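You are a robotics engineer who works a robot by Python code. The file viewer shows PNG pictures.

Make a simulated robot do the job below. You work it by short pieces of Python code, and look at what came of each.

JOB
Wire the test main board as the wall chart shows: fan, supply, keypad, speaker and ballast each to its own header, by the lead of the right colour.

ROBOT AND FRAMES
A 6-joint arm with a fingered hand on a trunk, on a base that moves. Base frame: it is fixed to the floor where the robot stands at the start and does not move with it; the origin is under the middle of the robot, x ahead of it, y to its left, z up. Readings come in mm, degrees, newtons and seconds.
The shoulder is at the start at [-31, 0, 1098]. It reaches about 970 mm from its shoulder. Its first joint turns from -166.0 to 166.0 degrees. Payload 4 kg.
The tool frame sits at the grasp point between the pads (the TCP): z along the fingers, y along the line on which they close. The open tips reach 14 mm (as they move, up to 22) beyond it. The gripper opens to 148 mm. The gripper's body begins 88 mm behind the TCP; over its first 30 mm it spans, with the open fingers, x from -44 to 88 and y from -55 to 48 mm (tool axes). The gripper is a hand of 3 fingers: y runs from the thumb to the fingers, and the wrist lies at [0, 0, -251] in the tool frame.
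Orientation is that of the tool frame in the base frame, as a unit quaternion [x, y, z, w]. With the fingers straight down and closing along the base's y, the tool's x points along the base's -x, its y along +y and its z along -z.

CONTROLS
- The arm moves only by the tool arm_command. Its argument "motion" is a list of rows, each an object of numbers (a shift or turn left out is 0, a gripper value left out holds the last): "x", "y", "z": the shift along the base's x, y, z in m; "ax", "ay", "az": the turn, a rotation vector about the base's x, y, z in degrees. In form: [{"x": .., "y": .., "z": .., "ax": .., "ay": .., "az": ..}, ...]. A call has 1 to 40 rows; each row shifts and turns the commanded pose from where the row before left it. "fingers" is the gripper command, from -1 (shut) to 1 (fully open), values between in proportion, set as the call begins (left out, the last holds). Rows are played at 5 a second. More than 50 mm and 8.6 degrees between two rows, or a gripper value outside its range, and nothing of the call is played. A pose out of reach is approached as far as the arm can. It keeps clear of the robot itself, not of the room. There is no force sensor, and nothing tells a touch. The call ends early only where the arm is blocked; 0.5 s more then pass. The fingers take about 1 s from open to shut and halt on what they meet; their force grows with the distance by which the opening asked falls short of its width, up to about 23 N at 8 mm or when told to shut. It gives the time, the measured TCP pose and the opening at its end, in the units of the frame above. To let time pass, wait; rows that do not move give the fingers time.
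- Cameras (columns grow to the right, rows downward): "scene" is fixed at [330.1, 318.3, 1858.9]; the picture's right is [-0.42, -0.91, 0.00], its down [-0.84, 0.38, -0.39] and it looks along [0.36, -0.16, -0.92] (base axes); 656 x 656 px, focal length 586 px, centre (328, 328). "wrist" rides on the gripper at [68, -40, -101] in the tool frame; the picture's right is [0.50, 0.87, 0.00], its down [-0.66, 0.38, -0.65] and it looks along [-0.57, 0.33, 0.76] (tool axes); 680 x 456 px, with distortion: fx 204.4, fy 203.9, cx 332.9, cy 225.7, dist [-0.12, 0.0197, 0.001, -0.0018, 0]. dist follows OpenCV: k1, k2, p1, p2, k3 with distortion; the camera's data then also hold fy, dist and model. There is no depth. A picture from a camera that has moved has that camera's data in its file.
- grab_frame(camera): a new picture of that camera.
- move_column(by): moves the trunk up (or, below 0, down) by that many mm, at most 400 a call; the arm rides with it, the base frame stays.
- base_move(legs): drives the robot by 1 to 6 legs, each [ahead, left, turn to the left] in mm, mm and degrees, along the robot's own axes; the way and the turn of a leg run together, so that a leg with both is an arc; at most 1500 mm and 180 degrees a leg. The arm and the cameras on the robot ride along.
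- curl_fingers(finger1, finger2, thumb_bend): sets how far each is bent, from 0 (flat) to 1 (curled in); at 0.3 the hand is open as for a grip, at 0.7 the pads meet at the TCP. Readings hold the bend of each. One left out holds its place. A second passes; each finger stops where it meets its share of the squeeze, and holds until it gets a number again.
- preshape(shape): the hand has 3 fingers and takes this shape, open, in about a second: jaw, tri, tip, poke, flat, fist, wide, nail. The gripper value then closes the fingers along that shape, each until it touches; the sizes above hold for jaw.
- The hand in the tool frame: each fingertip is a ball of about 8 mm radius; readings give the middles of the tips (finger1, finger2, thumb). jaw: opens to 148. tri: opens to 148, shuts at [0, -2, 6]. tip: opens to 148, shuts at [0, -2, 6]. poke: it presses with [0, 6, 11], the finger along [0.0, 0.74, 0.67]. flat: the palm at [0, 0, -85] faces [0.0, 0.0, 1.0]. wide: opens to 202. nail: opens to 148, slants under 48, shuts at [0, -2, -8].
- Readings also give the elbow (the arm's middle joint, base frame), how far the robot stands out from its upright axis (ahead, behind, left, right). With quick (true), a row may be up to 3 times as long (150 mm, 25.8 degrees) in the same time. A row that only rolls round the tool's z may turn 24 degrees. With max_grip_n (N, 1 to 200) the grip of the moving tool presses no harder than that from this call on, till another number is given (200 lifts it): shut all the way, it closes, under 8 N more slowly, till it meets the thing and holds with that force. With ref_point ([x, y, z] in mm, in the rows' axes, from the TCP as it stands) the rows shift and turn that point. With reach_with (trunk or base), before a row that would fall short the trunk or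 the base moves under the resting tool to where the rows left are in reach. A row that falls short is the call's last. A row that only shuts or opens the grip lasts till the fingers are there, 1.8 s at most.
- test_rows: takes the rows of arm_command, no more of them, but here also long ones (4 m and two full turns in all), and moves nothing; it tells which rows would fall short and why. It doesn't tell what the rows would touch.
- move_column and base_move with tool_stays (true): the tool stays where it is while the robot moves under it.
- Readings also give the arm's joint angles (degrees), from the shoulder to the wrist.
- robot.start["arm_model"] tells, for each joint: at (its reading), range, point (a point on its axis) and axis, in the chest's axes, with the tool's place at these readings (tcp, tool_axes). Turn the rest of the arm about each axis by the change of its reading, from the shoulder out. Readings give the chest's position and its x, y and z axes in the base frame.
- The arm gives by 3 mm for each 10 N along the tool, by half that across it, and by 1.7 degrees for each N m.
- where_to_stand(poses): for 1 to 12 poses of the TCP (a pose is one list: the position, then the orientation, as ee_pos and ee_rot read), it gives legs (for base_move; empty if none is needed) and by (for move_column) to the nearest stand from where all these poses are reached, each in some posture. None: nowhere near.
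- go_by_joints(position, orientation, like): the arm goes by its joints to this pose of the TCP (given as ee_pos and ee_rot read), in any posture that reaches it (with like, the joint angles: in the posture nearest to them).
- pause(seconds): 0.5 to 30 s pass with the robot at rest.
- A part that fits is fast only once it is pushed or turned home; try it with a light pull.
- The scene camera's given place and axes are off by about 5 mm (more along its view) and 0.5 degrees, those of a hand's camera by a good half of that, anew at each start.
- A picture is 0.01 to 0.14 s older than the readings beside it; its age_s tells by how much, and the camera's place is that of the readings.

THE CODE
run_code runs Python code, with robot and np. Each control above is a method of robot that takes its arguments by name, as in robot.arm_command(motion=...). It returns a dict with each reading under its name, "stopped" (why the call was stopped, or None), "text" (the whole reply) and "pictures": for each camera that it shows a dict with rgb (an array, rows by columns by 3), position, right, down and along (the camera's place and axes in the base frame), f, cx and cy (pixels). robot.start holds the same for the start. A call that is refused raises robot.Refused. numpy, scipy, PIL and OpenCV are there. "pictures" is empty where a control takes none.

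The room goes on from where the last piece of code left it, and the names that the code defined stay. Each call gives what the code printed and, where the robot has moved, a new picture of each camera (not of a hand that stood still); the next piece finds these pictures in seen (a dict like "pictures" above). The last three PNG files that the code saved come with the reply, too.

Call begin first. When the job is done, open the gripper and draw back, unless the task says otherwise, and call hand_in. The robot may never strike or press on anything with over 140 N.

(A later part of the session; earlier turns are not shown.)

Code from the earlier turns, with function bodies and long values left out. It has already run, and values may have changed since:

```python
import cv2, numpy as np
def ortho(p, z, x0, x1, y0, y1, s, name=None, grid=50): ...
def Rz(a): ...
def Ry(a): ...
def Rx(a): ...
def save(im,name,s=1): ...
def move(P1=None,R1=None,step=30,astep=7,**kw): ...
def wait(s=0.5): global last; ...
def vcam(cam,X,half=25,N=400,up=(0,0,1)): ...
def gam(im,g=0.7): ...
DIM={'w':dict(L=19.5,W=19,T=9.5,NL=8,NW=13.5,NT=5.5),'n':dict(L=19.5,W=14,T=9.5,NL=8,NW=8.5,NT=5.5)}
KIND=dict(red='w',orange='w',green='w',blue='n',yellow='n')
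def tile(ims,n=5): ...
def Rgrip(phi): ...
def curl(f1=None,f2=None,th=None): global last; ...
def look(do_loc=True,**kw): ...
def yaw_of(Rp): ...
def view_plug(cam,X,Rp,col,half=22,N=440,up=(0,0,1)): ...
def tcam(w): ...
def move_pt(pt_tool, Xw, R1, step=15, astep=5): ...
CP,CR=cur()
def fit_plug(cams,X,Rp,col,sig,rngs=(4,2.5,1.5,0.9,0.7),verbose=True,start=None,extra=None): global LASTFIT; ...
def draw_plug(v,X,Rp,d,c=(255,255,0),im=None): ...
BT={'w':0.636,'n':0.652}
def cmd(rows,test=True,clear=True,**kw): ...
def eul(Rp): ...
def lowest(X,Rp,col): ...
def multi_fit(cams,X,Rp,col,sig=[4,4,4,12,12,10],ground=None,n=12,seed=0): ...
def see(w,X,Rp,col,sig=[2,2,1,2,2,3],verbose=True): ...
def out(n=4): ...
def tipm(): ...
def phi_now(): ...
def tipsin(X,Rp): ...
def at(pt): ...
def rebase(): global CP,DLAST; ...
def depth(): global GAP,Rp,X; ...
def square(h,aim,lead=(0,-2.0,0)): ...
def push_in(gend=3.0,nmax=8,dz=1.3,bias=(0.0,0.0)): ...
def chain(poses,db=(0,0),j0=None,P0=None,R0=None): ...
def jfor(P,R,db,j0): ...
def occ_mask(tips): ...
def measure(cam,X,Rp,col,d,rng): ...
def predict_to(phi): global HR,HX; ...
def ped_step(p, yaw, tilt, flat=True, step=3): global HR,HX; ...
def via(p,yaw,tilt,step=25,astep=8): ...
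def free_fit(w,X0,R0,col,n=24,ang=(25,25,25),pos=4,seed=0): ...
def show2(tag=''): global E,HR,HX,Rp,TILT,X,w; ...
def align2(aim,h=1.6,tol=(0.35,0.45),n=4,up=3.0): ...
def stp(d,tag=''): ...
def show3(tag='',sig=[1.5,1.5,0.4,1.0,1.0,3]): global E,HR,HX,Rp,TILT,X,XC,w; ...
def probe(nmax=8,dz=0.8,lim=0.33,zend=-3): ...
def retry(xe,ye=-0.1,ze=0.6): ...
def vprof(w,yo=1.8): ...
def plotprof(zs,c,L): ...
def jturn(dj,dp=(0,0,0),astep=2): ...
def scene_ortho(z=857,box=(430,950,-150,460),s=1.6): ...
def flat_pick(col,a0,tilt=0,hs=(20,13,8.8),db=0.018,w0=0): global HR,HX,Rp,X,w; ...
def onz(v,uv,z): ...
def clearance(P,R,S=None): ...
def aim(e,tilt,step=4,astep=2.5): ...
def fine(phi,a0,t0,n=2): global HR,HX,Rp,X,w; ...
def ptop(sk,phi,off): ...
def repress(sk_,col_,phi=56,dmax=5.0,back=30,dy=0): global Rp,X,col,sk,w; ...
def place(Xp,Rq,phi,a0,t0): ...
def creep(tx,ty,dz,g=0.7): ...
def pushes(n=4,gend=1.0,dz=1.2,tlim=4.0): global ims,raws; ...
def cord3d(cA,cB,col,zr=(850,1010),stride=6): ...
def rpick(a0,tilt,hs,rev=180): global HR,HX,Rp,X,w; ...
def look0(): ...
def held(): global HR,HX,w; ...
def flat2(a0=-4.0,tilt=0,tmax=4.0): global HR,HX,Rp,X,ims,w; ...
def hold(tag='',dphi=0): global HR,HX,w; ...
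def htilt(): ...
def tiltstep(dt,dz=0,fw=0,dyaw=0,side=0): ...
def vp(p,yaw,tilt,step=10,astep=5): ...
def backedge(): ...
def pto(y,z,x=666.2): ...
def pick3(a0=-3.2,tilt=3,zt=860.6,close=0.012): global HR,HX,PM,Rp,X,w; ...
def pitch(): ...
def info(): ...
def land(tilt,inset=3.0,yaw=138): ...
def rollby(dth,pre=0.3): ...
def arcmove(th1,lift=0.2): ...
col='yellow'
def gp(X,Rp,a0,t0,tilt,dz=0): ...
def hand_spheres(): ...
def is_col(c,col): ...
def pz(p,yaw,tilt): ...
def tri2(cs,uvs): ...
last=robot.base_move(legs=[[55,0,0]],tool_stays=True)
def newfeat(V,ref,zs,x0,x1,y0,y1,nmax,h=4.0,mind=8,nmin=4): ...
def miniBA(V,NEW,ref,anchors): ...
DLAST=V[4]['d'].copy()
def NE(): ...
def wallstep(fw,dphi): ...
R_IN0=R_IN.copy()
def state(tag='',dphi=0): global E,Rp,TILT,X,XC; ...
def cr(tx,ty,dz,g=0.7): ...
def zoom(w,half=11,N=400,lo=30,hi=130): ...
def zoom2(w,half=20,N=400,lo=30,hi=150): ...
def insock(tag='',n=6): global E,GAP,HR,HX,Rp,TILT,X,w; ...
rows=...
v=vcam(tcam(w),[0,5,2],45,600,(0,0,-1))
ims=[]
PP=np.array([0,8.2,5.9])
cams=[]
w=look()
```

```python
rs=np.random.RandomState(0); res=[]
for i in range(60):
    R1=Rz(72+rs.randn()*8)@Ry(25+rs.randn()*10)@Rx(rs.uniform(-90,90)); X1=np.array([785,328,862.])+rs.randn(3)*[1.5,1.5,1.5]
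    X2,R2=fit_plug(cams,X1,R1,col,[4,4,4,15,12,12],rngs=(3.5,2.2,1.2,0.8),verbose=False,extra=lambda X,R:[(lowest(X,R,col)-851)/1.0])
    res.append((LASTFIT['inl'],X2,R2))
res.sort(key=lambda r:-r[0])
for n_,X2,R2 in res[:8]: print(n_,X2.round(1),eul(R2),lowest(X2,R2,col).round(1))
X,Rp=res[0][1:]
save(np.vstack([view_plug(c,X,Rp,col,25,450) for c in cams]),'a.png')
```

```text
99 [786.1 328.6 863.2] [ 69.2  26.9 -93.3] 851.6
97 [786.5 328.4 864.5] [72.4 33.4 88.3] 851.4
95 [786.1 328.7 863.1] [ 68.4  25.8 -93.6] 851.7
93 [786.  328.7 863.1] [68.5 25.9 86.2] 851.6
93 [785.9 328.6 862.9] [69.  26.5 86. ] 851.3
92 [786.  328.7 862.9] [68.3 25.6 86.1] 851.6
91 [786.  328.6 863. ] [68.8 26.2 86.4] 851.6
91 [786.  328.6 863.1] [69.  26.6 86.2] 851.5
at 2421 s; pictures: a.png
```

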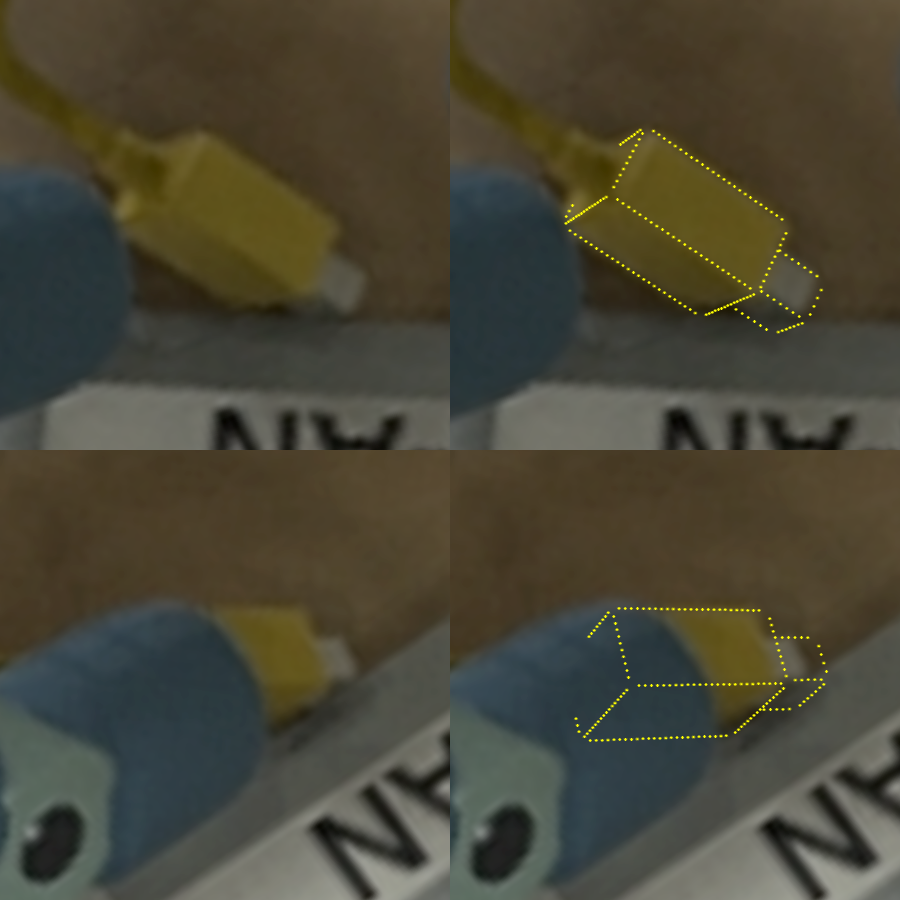

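```python
KIND['yellow']='s'; b=BT['s']
X,Rp=multi_fit(cams,np.array([786.1,328.6,863.2]),Rz(69)@Ry(27)@Rx(-3),col,sig=[2,2,2,4,4,4],ground=851.3,n=8)
vp((760,320,905),100,20,step=6,astep=6); wait(); w=look(); c3=w['cam']
pts=cord3d(c3,cams[1],'yellow',zr=(850,930),stride=5)
pts=pts[(pts[:,3]<8)&(pts[:,1]>230)]; print(pts[np.argsort(-pts[:,0])].round(0))
save(np.hstack([gam(ortho(c,870,660,820,220,380,4,grid=20),0.7) for c in (c3,cams[1])]),'a.png')
```

```text
multi [786.2 328.7 863.4] [68.9 26.7 -3.6] (97, 133) lowest 851.8
loc [-0.56  0.6   2.32  0.09  0.04 -0.25] inl 12 / 20 med 0.34
[[797. 324. 906.   3.]
 [794. 325. 900.   3.]
 [794. 323. 903.   2.]
 [793. 327. 894.   4.]
 [791. 339. 853.   6.]
 [790. 329. 886.   5.]
 [789. 333. 875.   8.]
 [789. 331. 880.   7.]
 [788. 327. 886.   3.]
 [781. 340. 852.   3.]
 [769. 303. 887.   5.]
 [735. 321. 864.   7.]
 [729. 319. 861.   7.]
 [710. 309. 854.   7.]
 [708. 313. 851.   1.]
 [690. 265. 863.   7.]]
at 2424 s; pictures: scene, wrist, a.png
```

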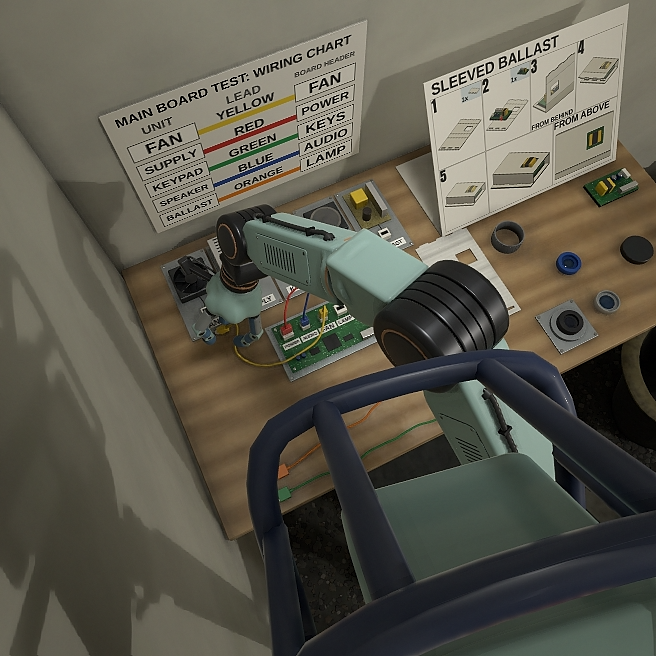

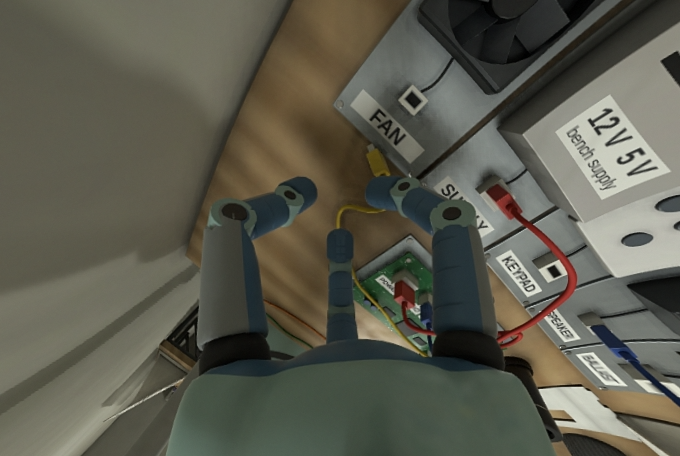

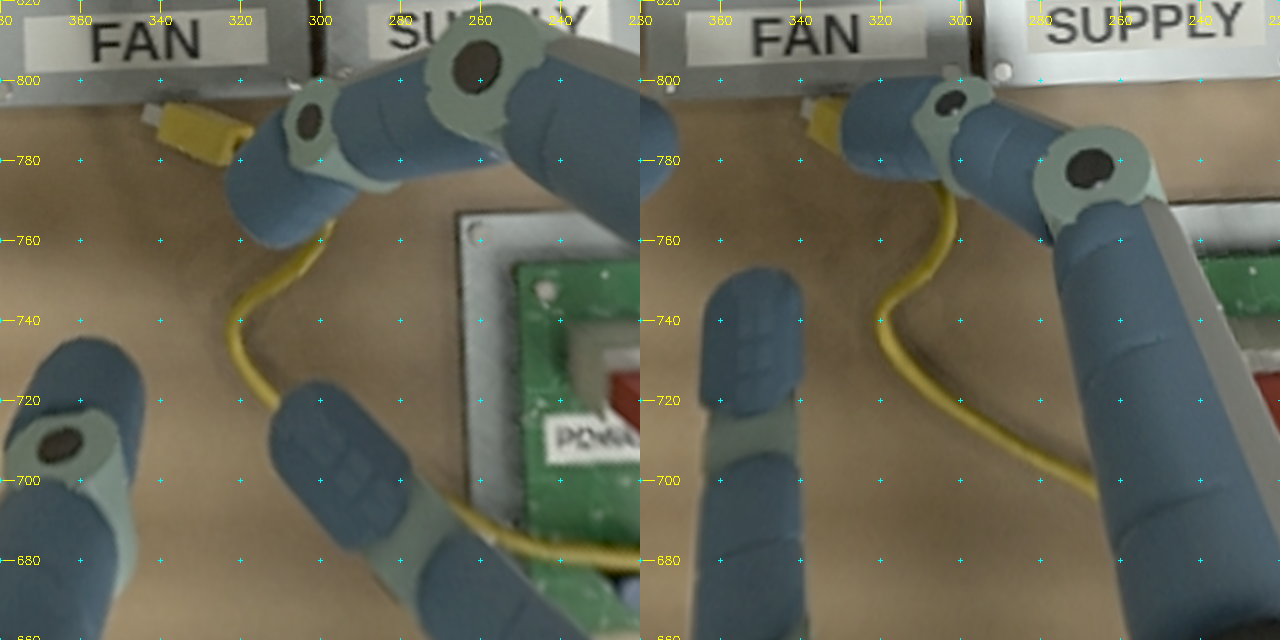

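```python
ims=[]
curl(b-0.024,b-0.024,0.6)
Rq=Rz(69)@Ry(26.7)@Rx(-1.5)
for dz in (22,9):
    R1=Rq@Rgrip(53).T; move_pt(tipm(),X+Rq@[-5,0,-3]+[0,0,dz]-DLAST[:3],R1,step=6,astep=5); wait(); w=look(verbose=False); X,Rp=multi_fit(w['cam'],X,Rp,col,sig=[1.5,1.5,1.5,3,3,3],ground=851.5,n=5); print(tipsin(X,Rp),w['d'][:3].round(1),w['nf'])
    ims.append(view_plug(w['cam'],X,Rp,col,30,400))
curl(b-0.013,b-0.013,0.6); wait(); w=look(verbose=False)
for t0 in (0,-3):
    place(X,Rz(yaw_of(Rp))@Ry(26.7)@Rx(-1.5),53,-5,t0); w=look(verbose=False); X,Rp=multi_fit(w['cam'],X,Rp,col,sig=[1.5,1.5,1.5,3,3,3],ground=851.5,n=5); print(tipsin(X,Rp),at(tipm()).round(1),last['fingertips'][:2])
    ims.append(view_plug(w['cam'],X,Rp,col,30,400))
save(tile(ims,2),'b.png')
```

```text
multi [786.6 329.1 863.7] [68.9 30.8 -2.7] (44, 57) lowest 851.2
[[-15.0, -18.0, 13.7], [-15.3, 16.1, 13.8]] [0.3 0.4 0.7] 17
multi [786.2 327.6 864.4] [72.9 36.1 -0.2] (52, 69) lowest 850.8
[[-8.8, -16.9, 4.2], [-7.2, 17.1, 4.2]] [0.6 0.6 0.9] 19
multi [787.7 325.8 864.9] [70.3 35.8 -2.2] (22, 44) lowest 851.3
[[-1.7, -13.9, -1.0], [-4.3, 16.9, -2.4]] [785.2 323.  865.3] [[15.5, 7.9, 6.4], [-15.4, 9.4, 5.5]]
multi [787.9 324.8 864.9] [66.7 35.1 -1.3] (27, 47) lowest 851.5
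[[-2.1, -14.3, -1.2], [-5.1, 16.4, -3.3]] [785.3 321.3 865.1] [[15.5, 7.9, 6.4], [-15.4, 9.4, 5.5]]
at 2433 s; pictures: scene, wrist, b.png
```

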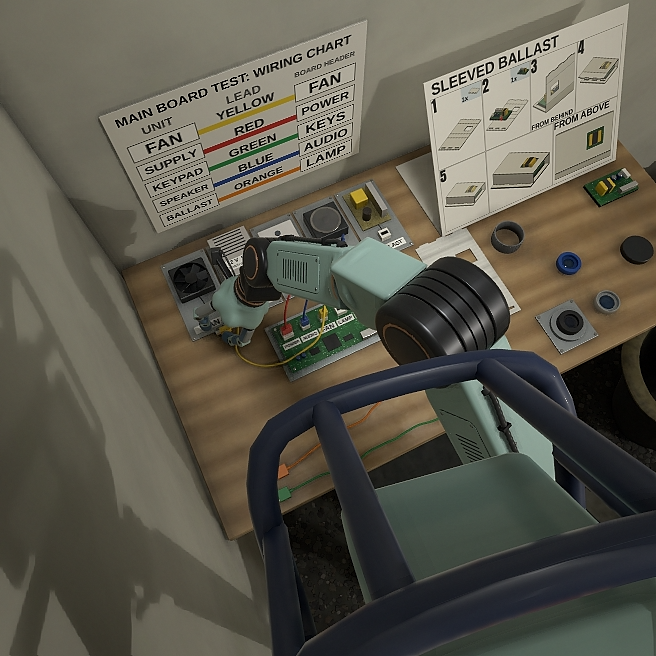

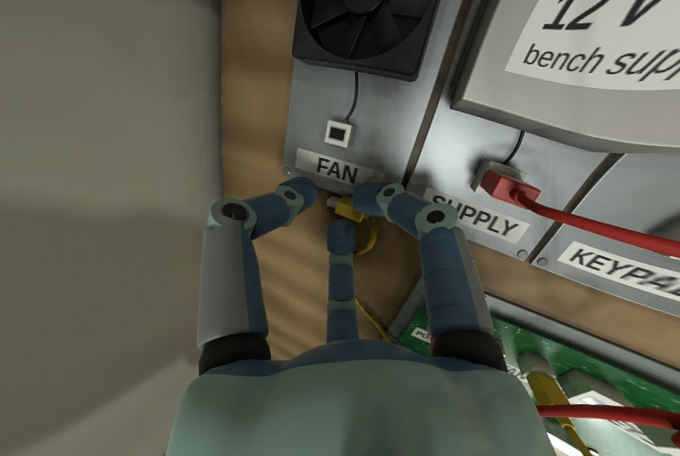

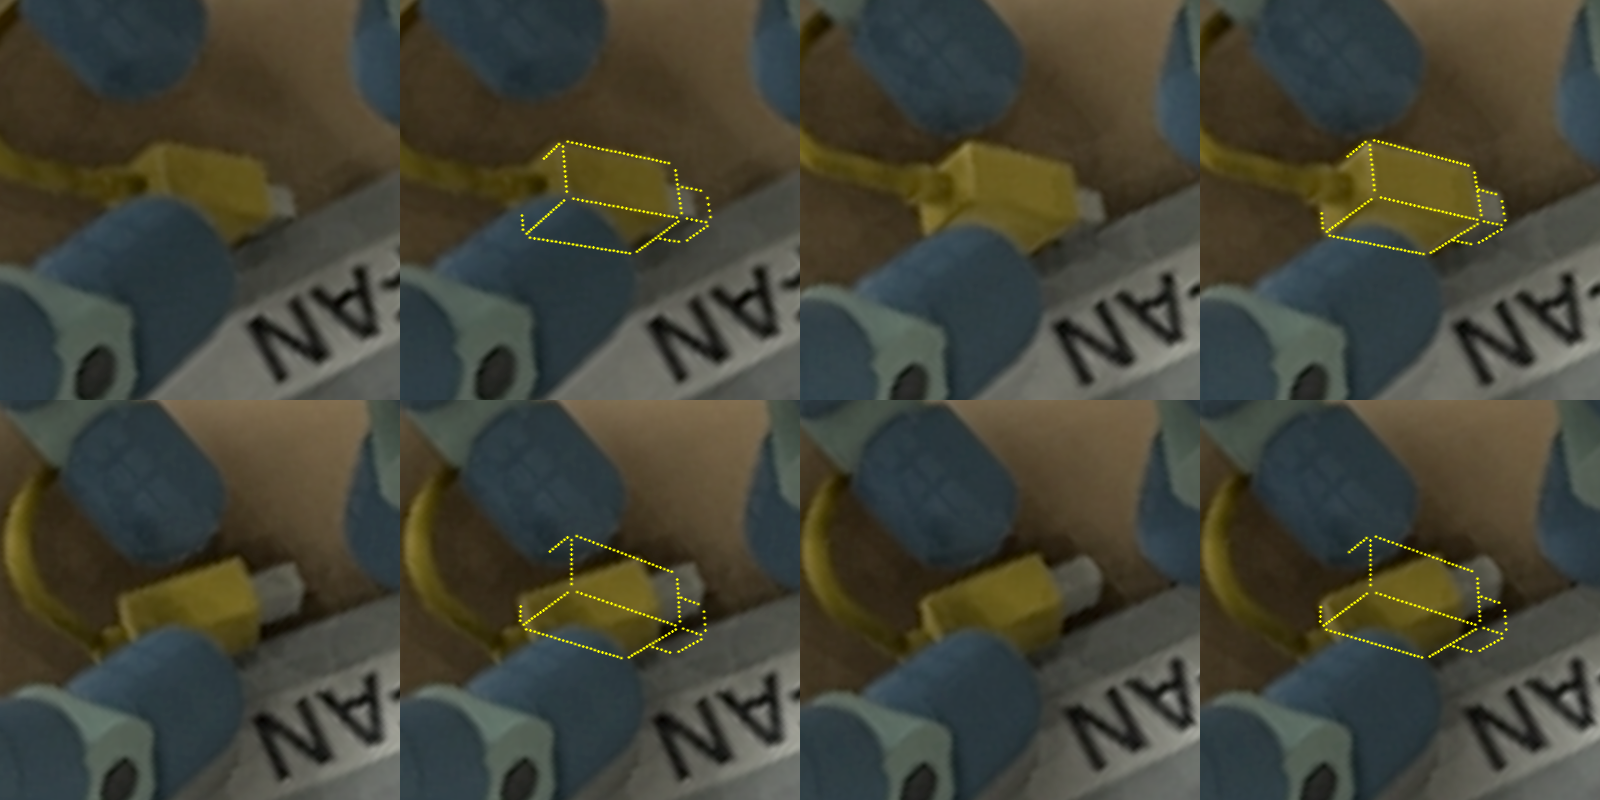

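```python
curl(0.62,0.62,0.6); cams=[]
vp((783,322,882),75,22,step=4,astep=4); wait(); w=look(); cams.append(w['cam'])
vp((780,330,892),100,12,step=5,astep=5); wait(); w=look(); cams.append(w['cam'])
KIND['yellow']='n'
def anyfit(cams,X0,yaw,pitch,n=50,ground=851.2,sy=12,sp=10,roll=(-90,90)):
    rs=np.random.RandomState(0); res=[]
    for i in range(n):
        R1=Rz(yaw+rs.randn()*sy)@Ry(pitch+rs.randn()*sp)@Rx(rs.uniform(*roll)); X1=np.array(X0,float)+rs.randn(3)*[2,2,1.5]
        X2,R2=fit_plug(cams,X1,R1,col,[4,4,4,15,12,12],rngs=(3.5,2.2,1.2,0.8),verbose=False,extra=(lambda X,R:[(lowest(X,R,col)-ground)/1.0]) if ground else None)
        res.append((LASTFIT['inl'],X2,R2))
    res.sort(key=lambda r:-r[0])
    for n_,X2,R2 in res[:5]: print(n_,X2.round(1),eul(R2),lowest(X2,R2,col).round(1))
    return res[0][1:]
X,Rp=anyfit(cams,[789,325,858],98,5)
save(np.vstack([view_plug(c,X,Rp,col,40,500) for c in cams]),'a.png')
```

```text
loc [ 1.3   0.06  0.39  0.04 -0.04 -0.03] inl 22 / 31 med 0.27
loc [-0.35  1.    0.92  0.04  0.24  0.06] inl 14 / 17 med 0.21
85 [785.3 324.2 857.1] [87.7 -0.  90.9] 850.1
85 [785.2 324.3 856.9] [ 87.5   0.  -88.8] 849.8
83 [787.8 325.  860.6] [99.2 18.4 15.2] 851.3
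83 [787.4 324.6 859.9] [95.6 12.8 14.6] 851.4
83 [786.4 323.9 857.8] [90.8  2.2 14.5] 851.1
at 2438 s; pictures: scene, wrist, a.png
```

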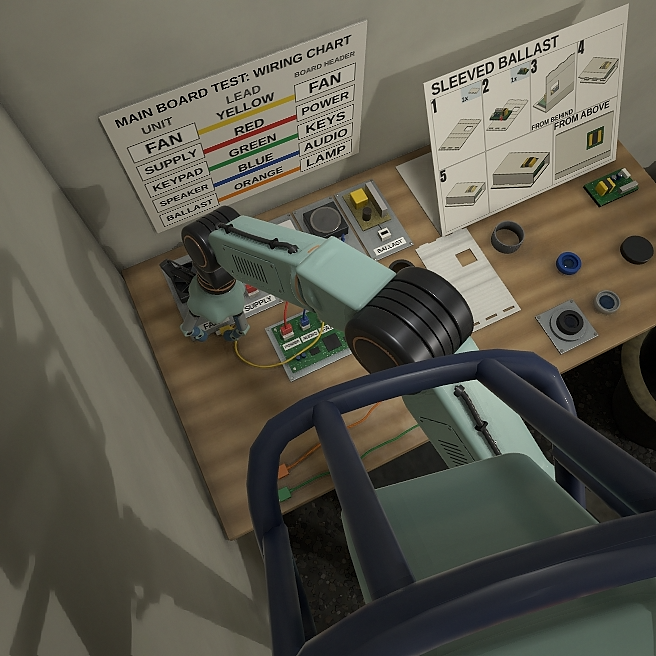

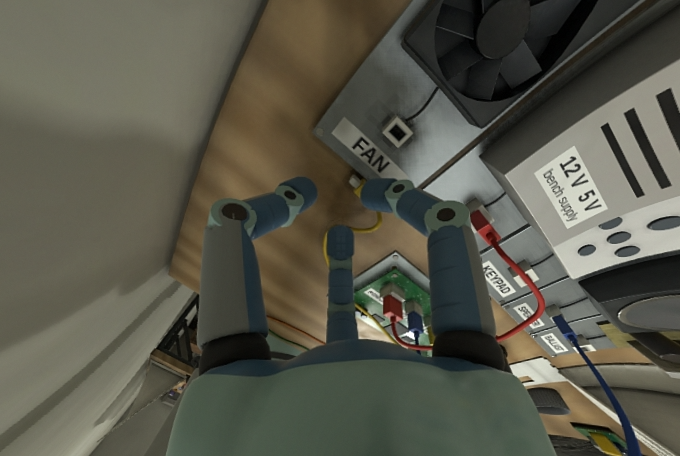

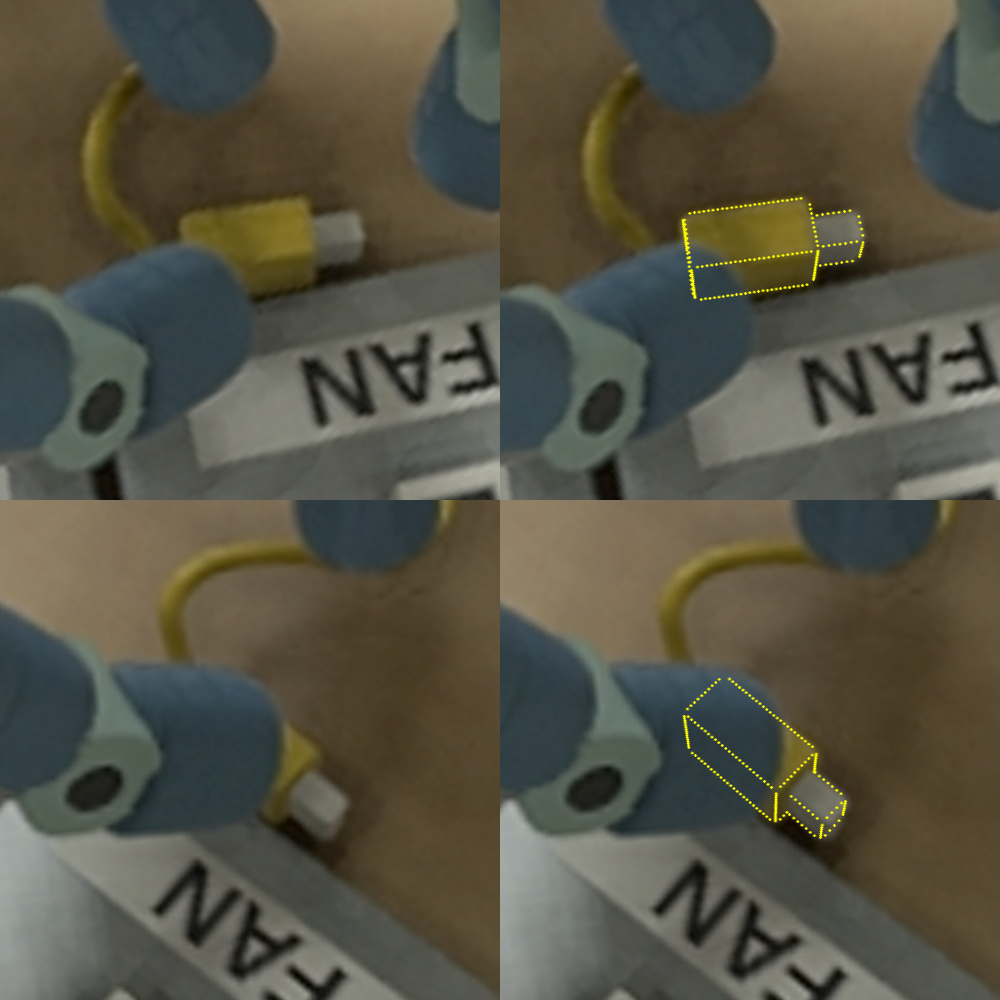

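```python
KIND['yellow']='s'; b=BT['s']; ims=[]
X,Rp=np.array([785.3,324.2,857.6]),Rz(87.7)
curl(b-0.02,b-0.02,0.6); wait(); w=look(verbose=False)
R1=Rp@Rgrip(30).T; move_pt(tipm(),X+Rp@[-3,0,12]-DLAST[:3],R1,step=5,astep=5); wait(); w=look(verbose=False)
X,Rp=multi_fit(w['cam'],X,Rp,col,sig=[1.5,1.5,1,3,2,3],ground=850.8,n=6); print(tipsin(X,Rp)); ims.append(view_plug(w['cam'],X,Rp,col,30,400))
curl(b-0.010,b-0.010,0.6); wait(); w=look(verbose=False)
for z in (863.5,861.4):
    p=X+Rp@[-3,0,0]; p[2]=z; move(CP+p-at(tipm()),step=2); wait(); w=look(verbose=False); X,Rp=see(w,X,Rp,col,sig=[1.5,1.5,1,3,2,3]); print(tipsin(X,Rp),at(tipm()).round(1),last['fingertips'][:2])
ims.append(view_plug(w['cam'],X,Rp,col,30,400)); save(tile(ims,2),'b.png')
```

```text
multi [787.4 325.2 857.8] [90.4 -2.1  2.2] (69, 79) lowest 850.3
[[-4.1, -14.6, 13.2], [-2.4, 19.4, 11.5]]
  see [787.1 325.3 857.8] [88.9 -1.4  2.9] 46 65
[[-3.0, -12.8, 6.5], [-3.4, 15.6, 4.6]] [785.9 322.  863.3] [[14.1, 7.9, 5.6], [-14.3, 9.0, 5.5]]
off by [-2.1 -2.7  2.2 -0.2 -0.  -0.2]
  see [787.4 325.3 857.8] [90.1 -2.7  2.5] 55 65
[[-3.1, -13.4, 6.3], [-3.2, 15.1, 4.9]] [786.7 322.  863.3] [[14.2, 7.7, 6.1], [-14.3, 9.0, 5.5]]
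at 2446 s; pictures: scene, wrist, b.png
```

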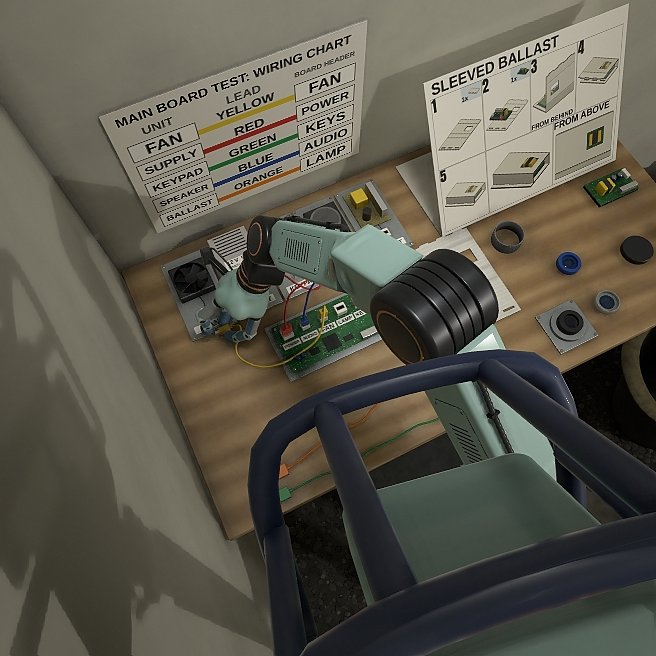

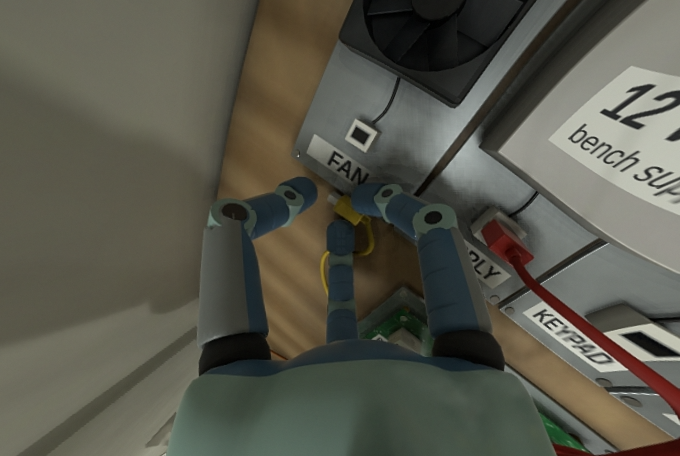

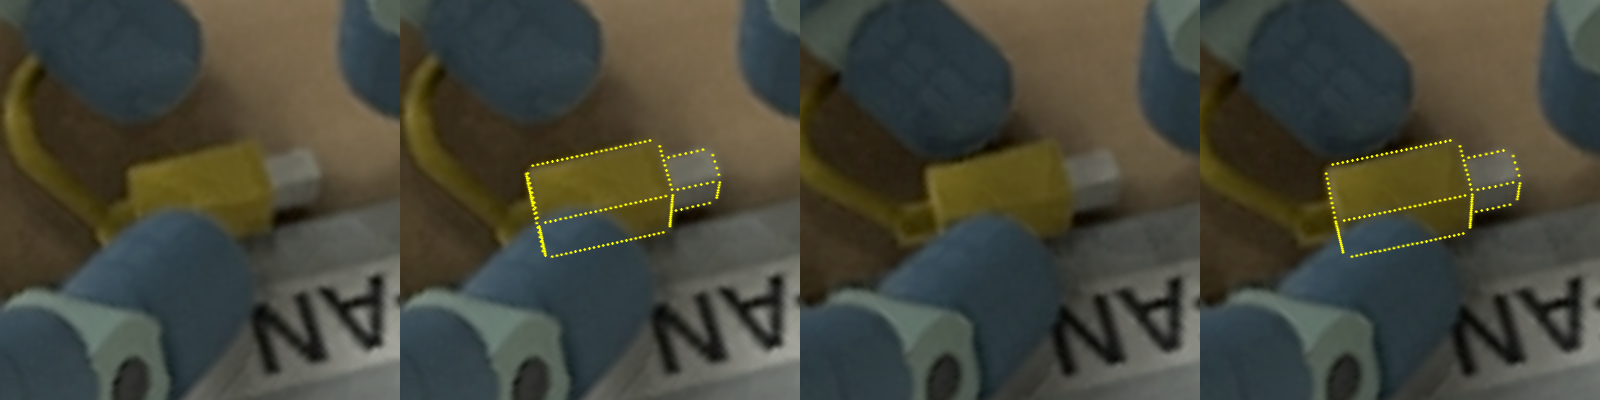

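```python
ims=[];raws=[]
move(CP+[0.6,0,2.3]); wait(); w=look(verbose=False); X,Rp=see(w,X,Rp,col,sig=[1.5,1.5,1,3,2,3]); print(tipsin(X,Rp),at(tipm()).round(1),last['fingertips'][:2])
HX,HR=w['TR'].T@(X-w['TP']),w['TR'].T@Rp; TY=7
curl(b+0.012,b+0.012,0.6); wait(); hold('closed'); print(last['fingertips'][:2])
move(CP+[-2,0,5],step=2); wait(); hold('lift')
out(2)
```

```text
see [787.  325.5 858. ] [94.7 -4.3  1.3] 64 69
[[-3.7, -11.6, 6.4], [-1.5, 14.2, 5.5]] [786.1 322.4 863.8] [[11.6, 8.0, 5.9], [-14.3, 9.0, 5.5]]
closed phi 23.3 pinch [-1.9  0.4  6.7] inl 47 X [787.2 326.5 858.1] [94.9 -6.4  0.3] d [-0.8  0.6  0.8] 9 [0.67, 0.67, 0.6]
[[11.0, 7.0, 5.3], [-12.1, 8.8, 6.1]]
lift phi 24.2 pinch [-1.7  0.4  6.9] inl 50 X [785.7 325.5 862.3] [96.5 -5.4 -0.9] d [-0.5 -0.   0.2] 16 [0.67, 0.66, 0.6]
at 2451 s; pictures: scene, wrist, a.png
```

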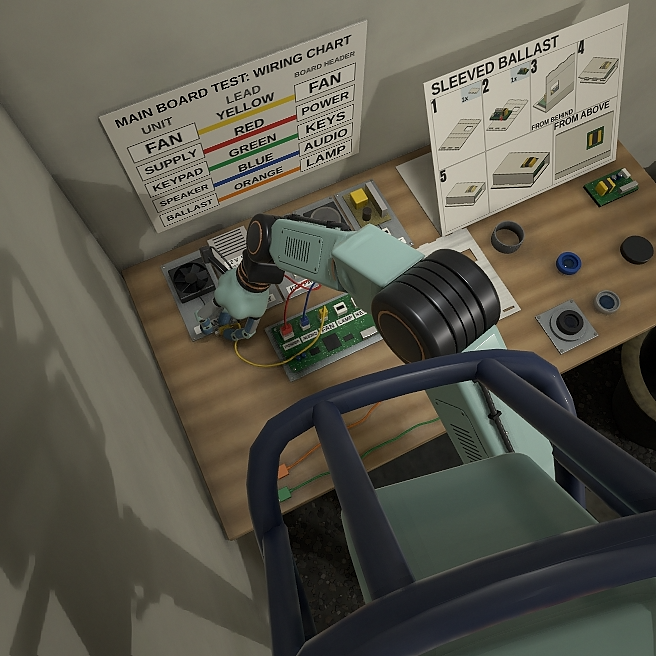

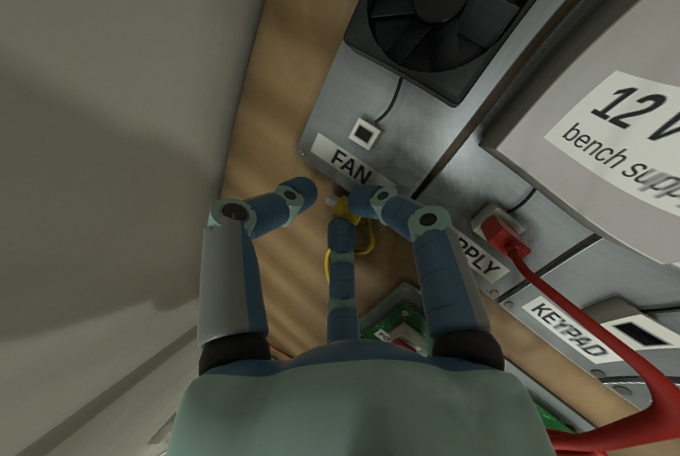

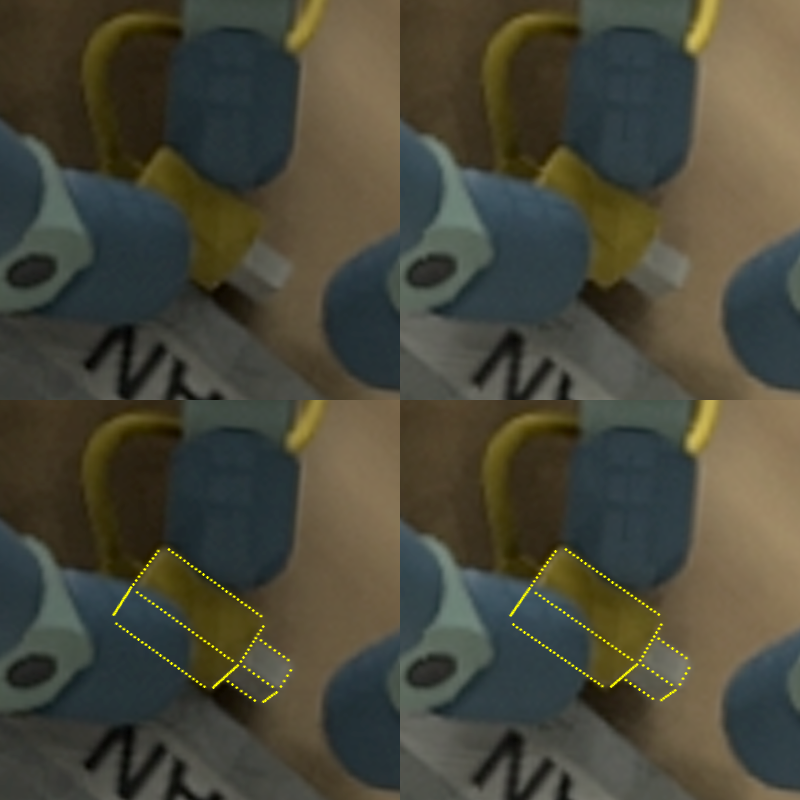

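```python
ims=[];raws=[]
def plug_to(Xt,Rt,step=4,astep=3):
    R1=Rt@(w['TR']@HR).T@CR; move_pt(HX,CP+CR@HX+(np.array(Xt,float)-at(HX)),R1,step=step,astep=astep); wait()
Rt=Rz(92.15)@Ry(0)
plug_to([795,332,882],Rt); hold('a')
Xt=np.array([833.7,346.5,872.6])
R1=Rt@(w['TR']@HR).T@CR; print({k:round(v) for k,v in clearance(Xt-[0,0,8]-R1@HX,R1).items()})
plug_to(Xt+[0,0,6],Rt); hold('b')
plug_to(Xt+[0,0,1.2],Rt,step=2); hold('c')
out(3)
```

```text
a phi 22.8 pinch [-1.4  0.7  6.7] inl 51 X [796.  332.8 883.3] [90.6 -1.8  2.4] d [0.5 0.8 1.3] 19 [0.67, 0.66, 0.6]
{'wall': 65, 'back': 69, 'tube': 243, 'ring': 310, 'supply': 16, 'sign': 326}
b phi 23.6 pinch [-1.6  0.2  7.7] inl 41 X [833.  347.1 877.8] [91.4  0.7 -1.1] d [0.1 1.3 1.5] 13 [0.67, 0.66, 0.6]
c phi 23.0 pinch [-1.6  0.1  7.9] inl 34 X [834.  345.9 874.6] [92.5 -0.   0.5] d [0.7 0.8 2.4] 13 [0.67, 0.66, 0.6]
at 2457 s; pictures: scene, wrist, a.png
```

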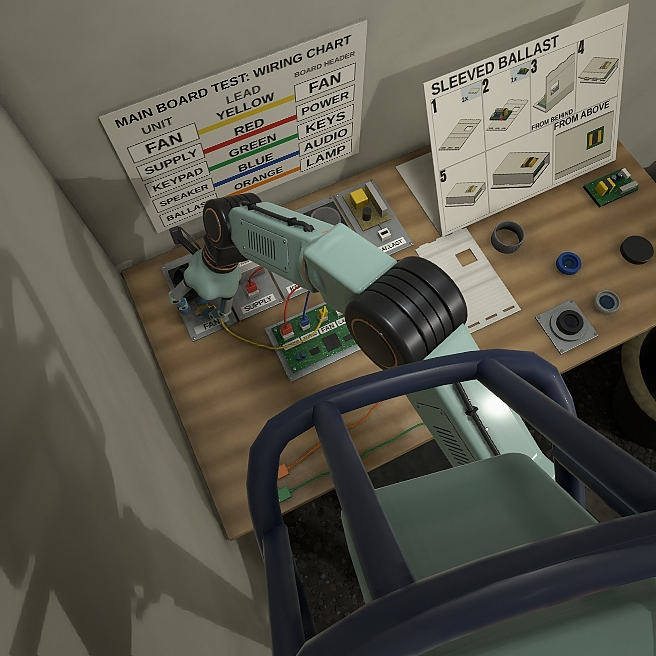

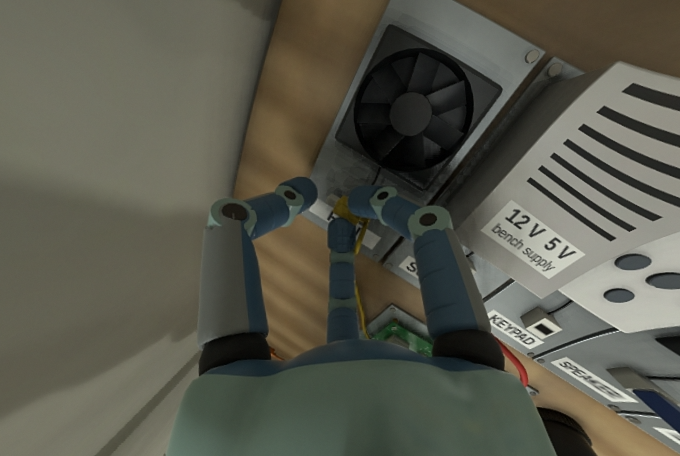

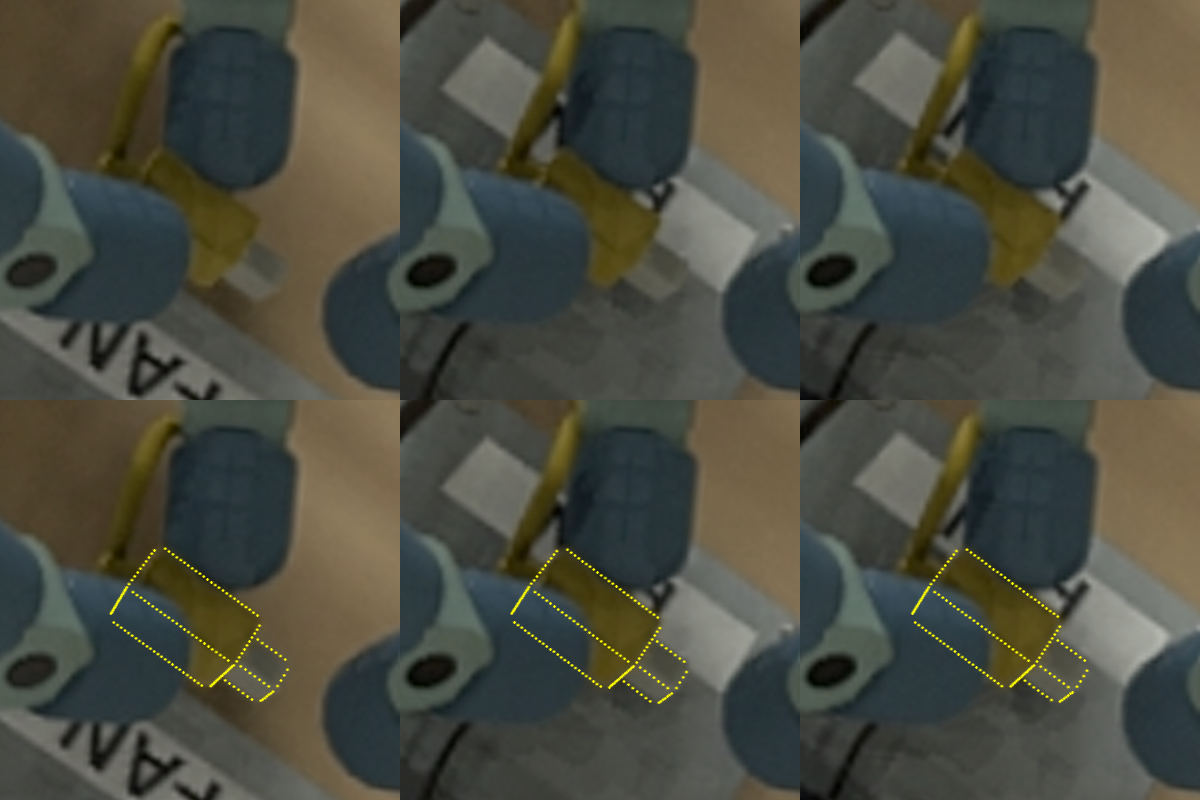

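```python
ims=[];raws=[]
move(CP+[0,0,-2.0]); wait(); hold('land'); print(last['fingertips'][:2])
curl(b+0.002,b+0.002,0.6); move(CP+[0,0,-1.5]); wait(); hold('slack'); print(last['fingertips'][:2])
move(CP+[0,0,-1.5]); wait(); hold('dn'); print(last['fingertips'][:2])
out(3)
```

```text
off by [-2.8 -2.9  2.9 -0.4  0.1  0.2]
land phi 19.3 pinch [-1.7 -0.2  7.2] inl 44 X [833.  346.7 872.8] [92.6 -3.8 -1.1] d [-0.3  1.   1.8] 13 [0.67, 0.67, 0.6]
[[11.0, 7.0, 5.3], [-12.1, 8.8, 6.1]]
off by [-3.3 -2.4  3.3 -0.4  0.1  0.2]
slack phi 22.0 pinch [-1.3  0.   5. ] inl 61 X [833.5 346.1 873.5] [94.  -1.1 -2.6] d [-0.4  1.1  1.9] 14 [0.66, 0.66, 0.6]
[[13.3, 7.0, 6.7], [-13.8, 8.8, 5.5]]
dn phi 20.0 pinch [-1.  -0.2  2.4] inl 63 X [833.  345.8 874.1] [99.2 -2.9 -0.9] d [-0.4  1.1  1.4] 13 [0.66, 0.66, 0.6]
[[13.3, 7.0, 6.7], [-13.8, 8.8, 5.5]]
at 2462 s; pictures: scene, wrist, a.png
```

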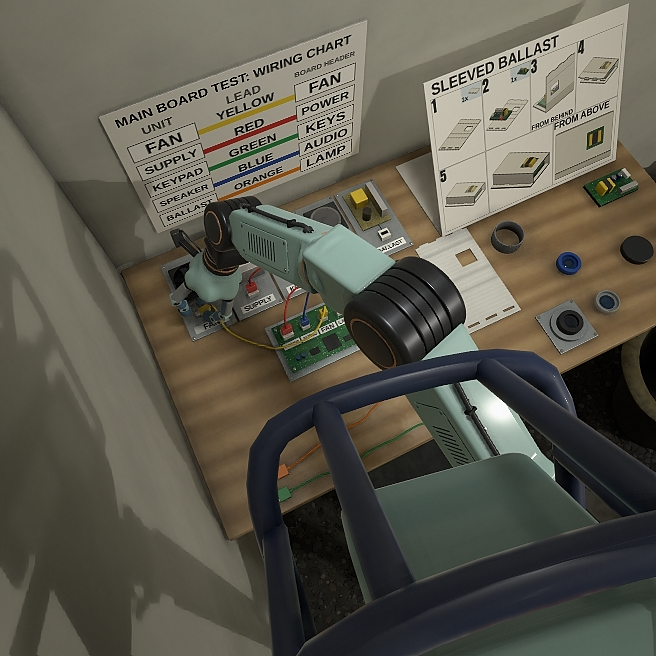

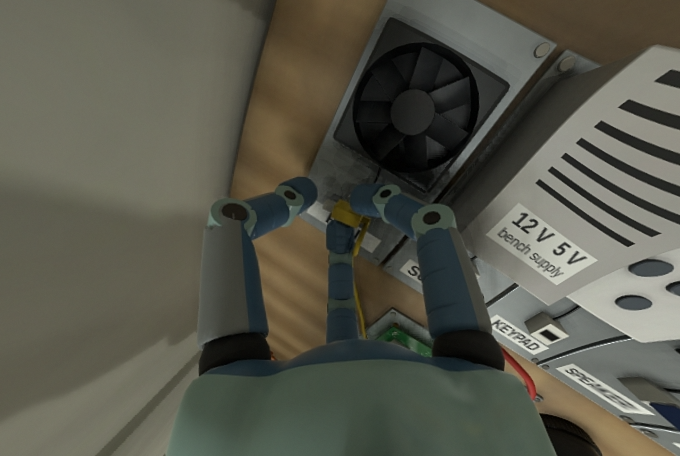

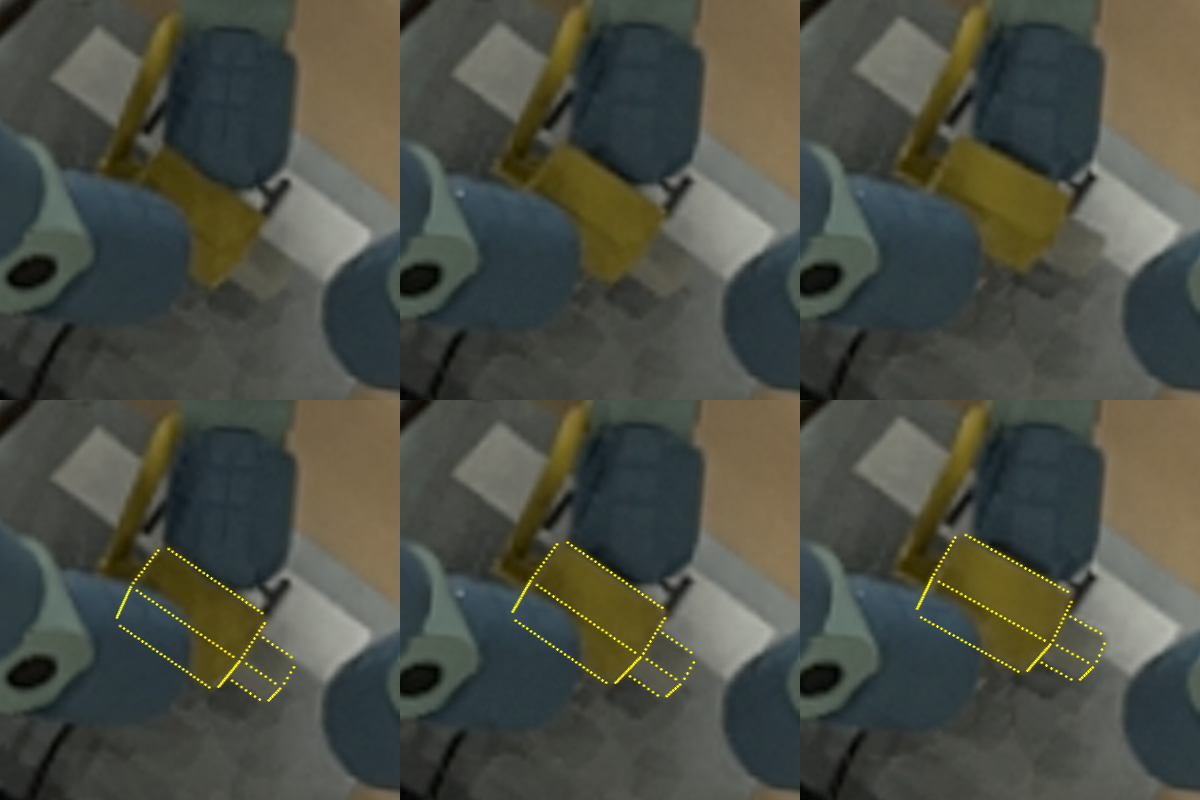

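```python
ims=[];raws=[]
def cage(tag='',n=5):
    global w,X,Rp,HX,HR
    w=look(verbose=False); X,Rp=multi_fit(w['cam'],X,Rp,col,sig=[1.5,1.5,1,4,4,6],ground=GR,n=n); HX,HR=w['TR'].T@(X-w['TP']),w['TR'].T@Rp
    print('  ',tag,tipsin(X,Rp),'phi %.1f'%phi_now(),'hand',eul(CR@Rgrip(0)),'d',w['d'][:3].round(1),last['fingertips'][:2])
    v=vcam(tcam(w),[0,5,5],30,400,(0,0,-1)); v['rgb']=gam(v['rgb'],0.7); raws.append(v['rgb'].copy()); ims.append(draw_plug(v,HX,HR,DIM[KIND[col]]))
GR=866.0; X,Rp=at(HX),w['TR']@HR
tiltstep(3,-1.8,-1.8,dyaw=2); cage('1')
tiltstep(2,-1.5,-1.2,dyaw=1); cage('2')
out(2)
```

```text
multi [832.6 344.2 874.4] [105.2  -6.5  -2.8] (68, 86) lowest 866.2
   1 [[-5.2, -13.4, -0.2], [0.8, 13.1, 0.0]] phi 19.1 hand [ 88.4 -26.5  -1.6] d [-0.3  1.2  1.4] [[13.3, 7.0, 6.7], [-13.8, 8.8, 5.5]]
multi [833.  343.4 874.6] [106.6  -7.4  -3. ] (71, 86) lowest 866.2
   2 [[-5.8, -13.4, -1.5], [0.5, 13.1, -1.5]] phi 20.3 hand [ 89.4 -28.5  -1.7] d [0.4 1.3 1.7] [[13.3, 7.0, 6.7], [-13.8, 8.8, 5.5]]
at 2464 s; pictures: scene, wrist, a.png
```

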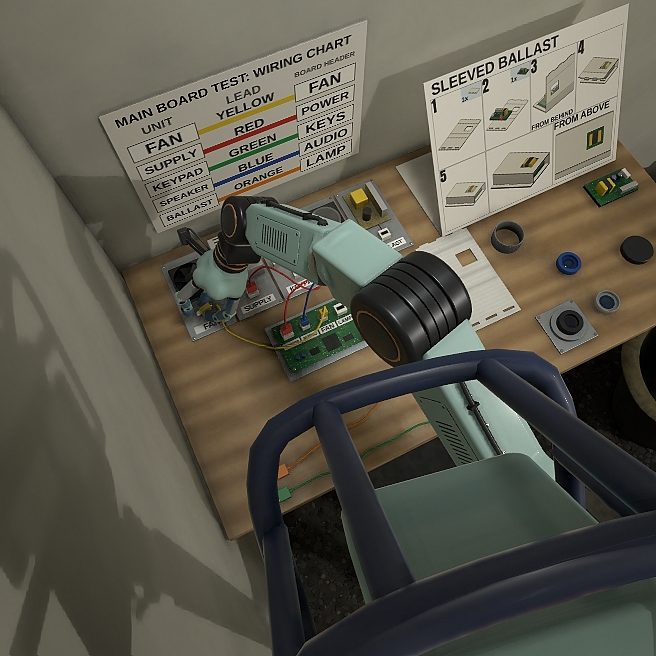

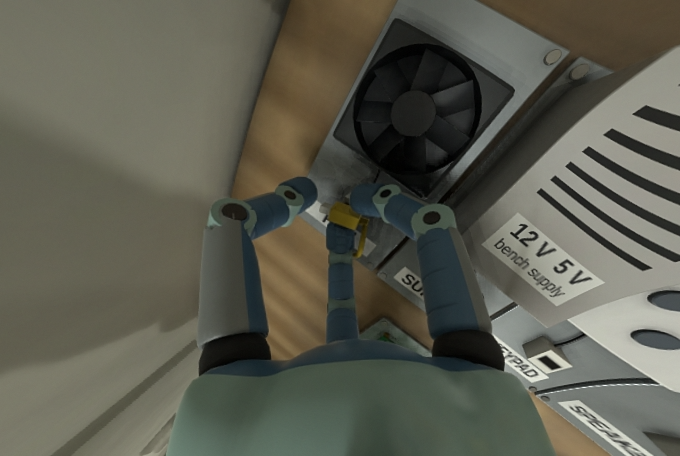

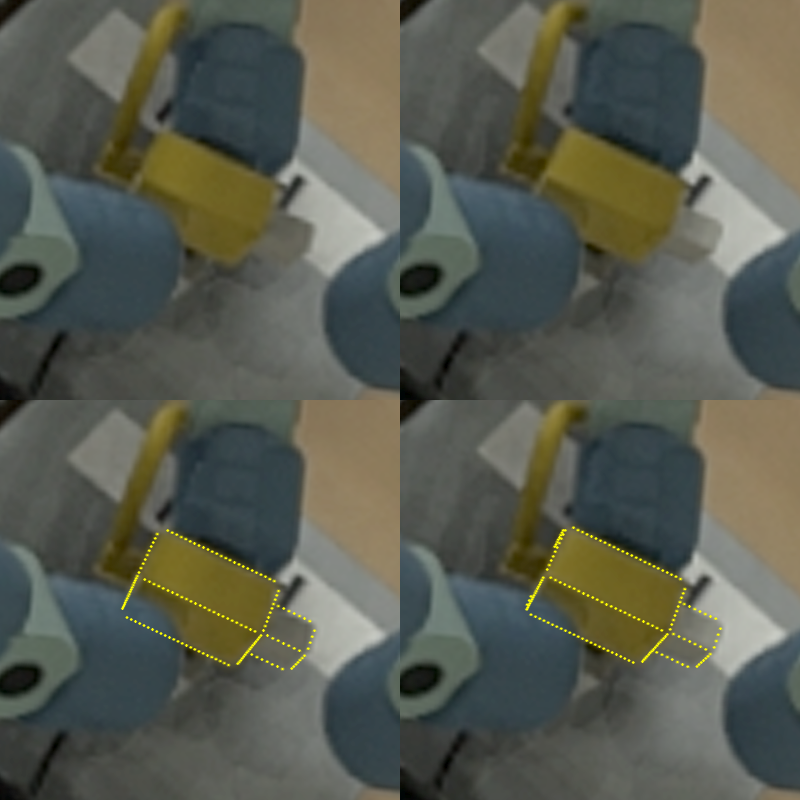

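```python
ims=[];raws=[]
Rn=Rz(8)@CR; print({k:round(v) for k,v in clearance(CP+CR@PP-Rn@PP,Rn).items()})
tiltstep(-2,0,0,dyaw=8); cage('yaw')
curl(b+0.012,b+0.012,0.6); wait(); cage('closed')
move(CP+[0,0,4],step=2); wait(); GR=None; cage('lift')
out(3)
```

```text
{'wall': 77, 'back': 67, 'tube': 224, 'ring': 300, 'supply': 14, 'sign': 297}
multi [833.  343.3 874.5] [106.7  -7.6  -3.1] (0, 0) lowest 866.1
   yaw [[-4.4, -12.9, -2.1], [-1.8, 14.2, -1.4]] phi 18.6 hand [ 97.4 -26.5  -1.6] d [-0.3  0.7  1.2] [[13.3, 7.0, 6.7], [-13.8, 8.8, 5.5]]
multi [833.  343.3 874.5] [106.7  -7.7  -3.1] (0, 0) lowest 866.0
   closed [[-4.1, -11.8, -2.3], [-0.5, 11.6, -0.5]] phi 18.6 hand [ 97.4 -26.5  -1.6] d [-0.2  0.6  1.2] [[12.1, 7.0, 7.0], [-11.6, 6.9, 5.3]]
multi [833.  343.3 874.5] [106.7  -7.7  -3.1] (0, 0) lowest 866.0
   lift [[-2.3, -12.2, 1.1], [1.3, 11.3, 2.9]] phi 18.6 hand [ 97.4 -26.5  -1.6] d [-0.4  2.   0.9] [[12.1, 7.0, 7.0], [-11.6, 6.9, 5.3]]
at 2469 s; pictures: scene, wrist, a.png
```

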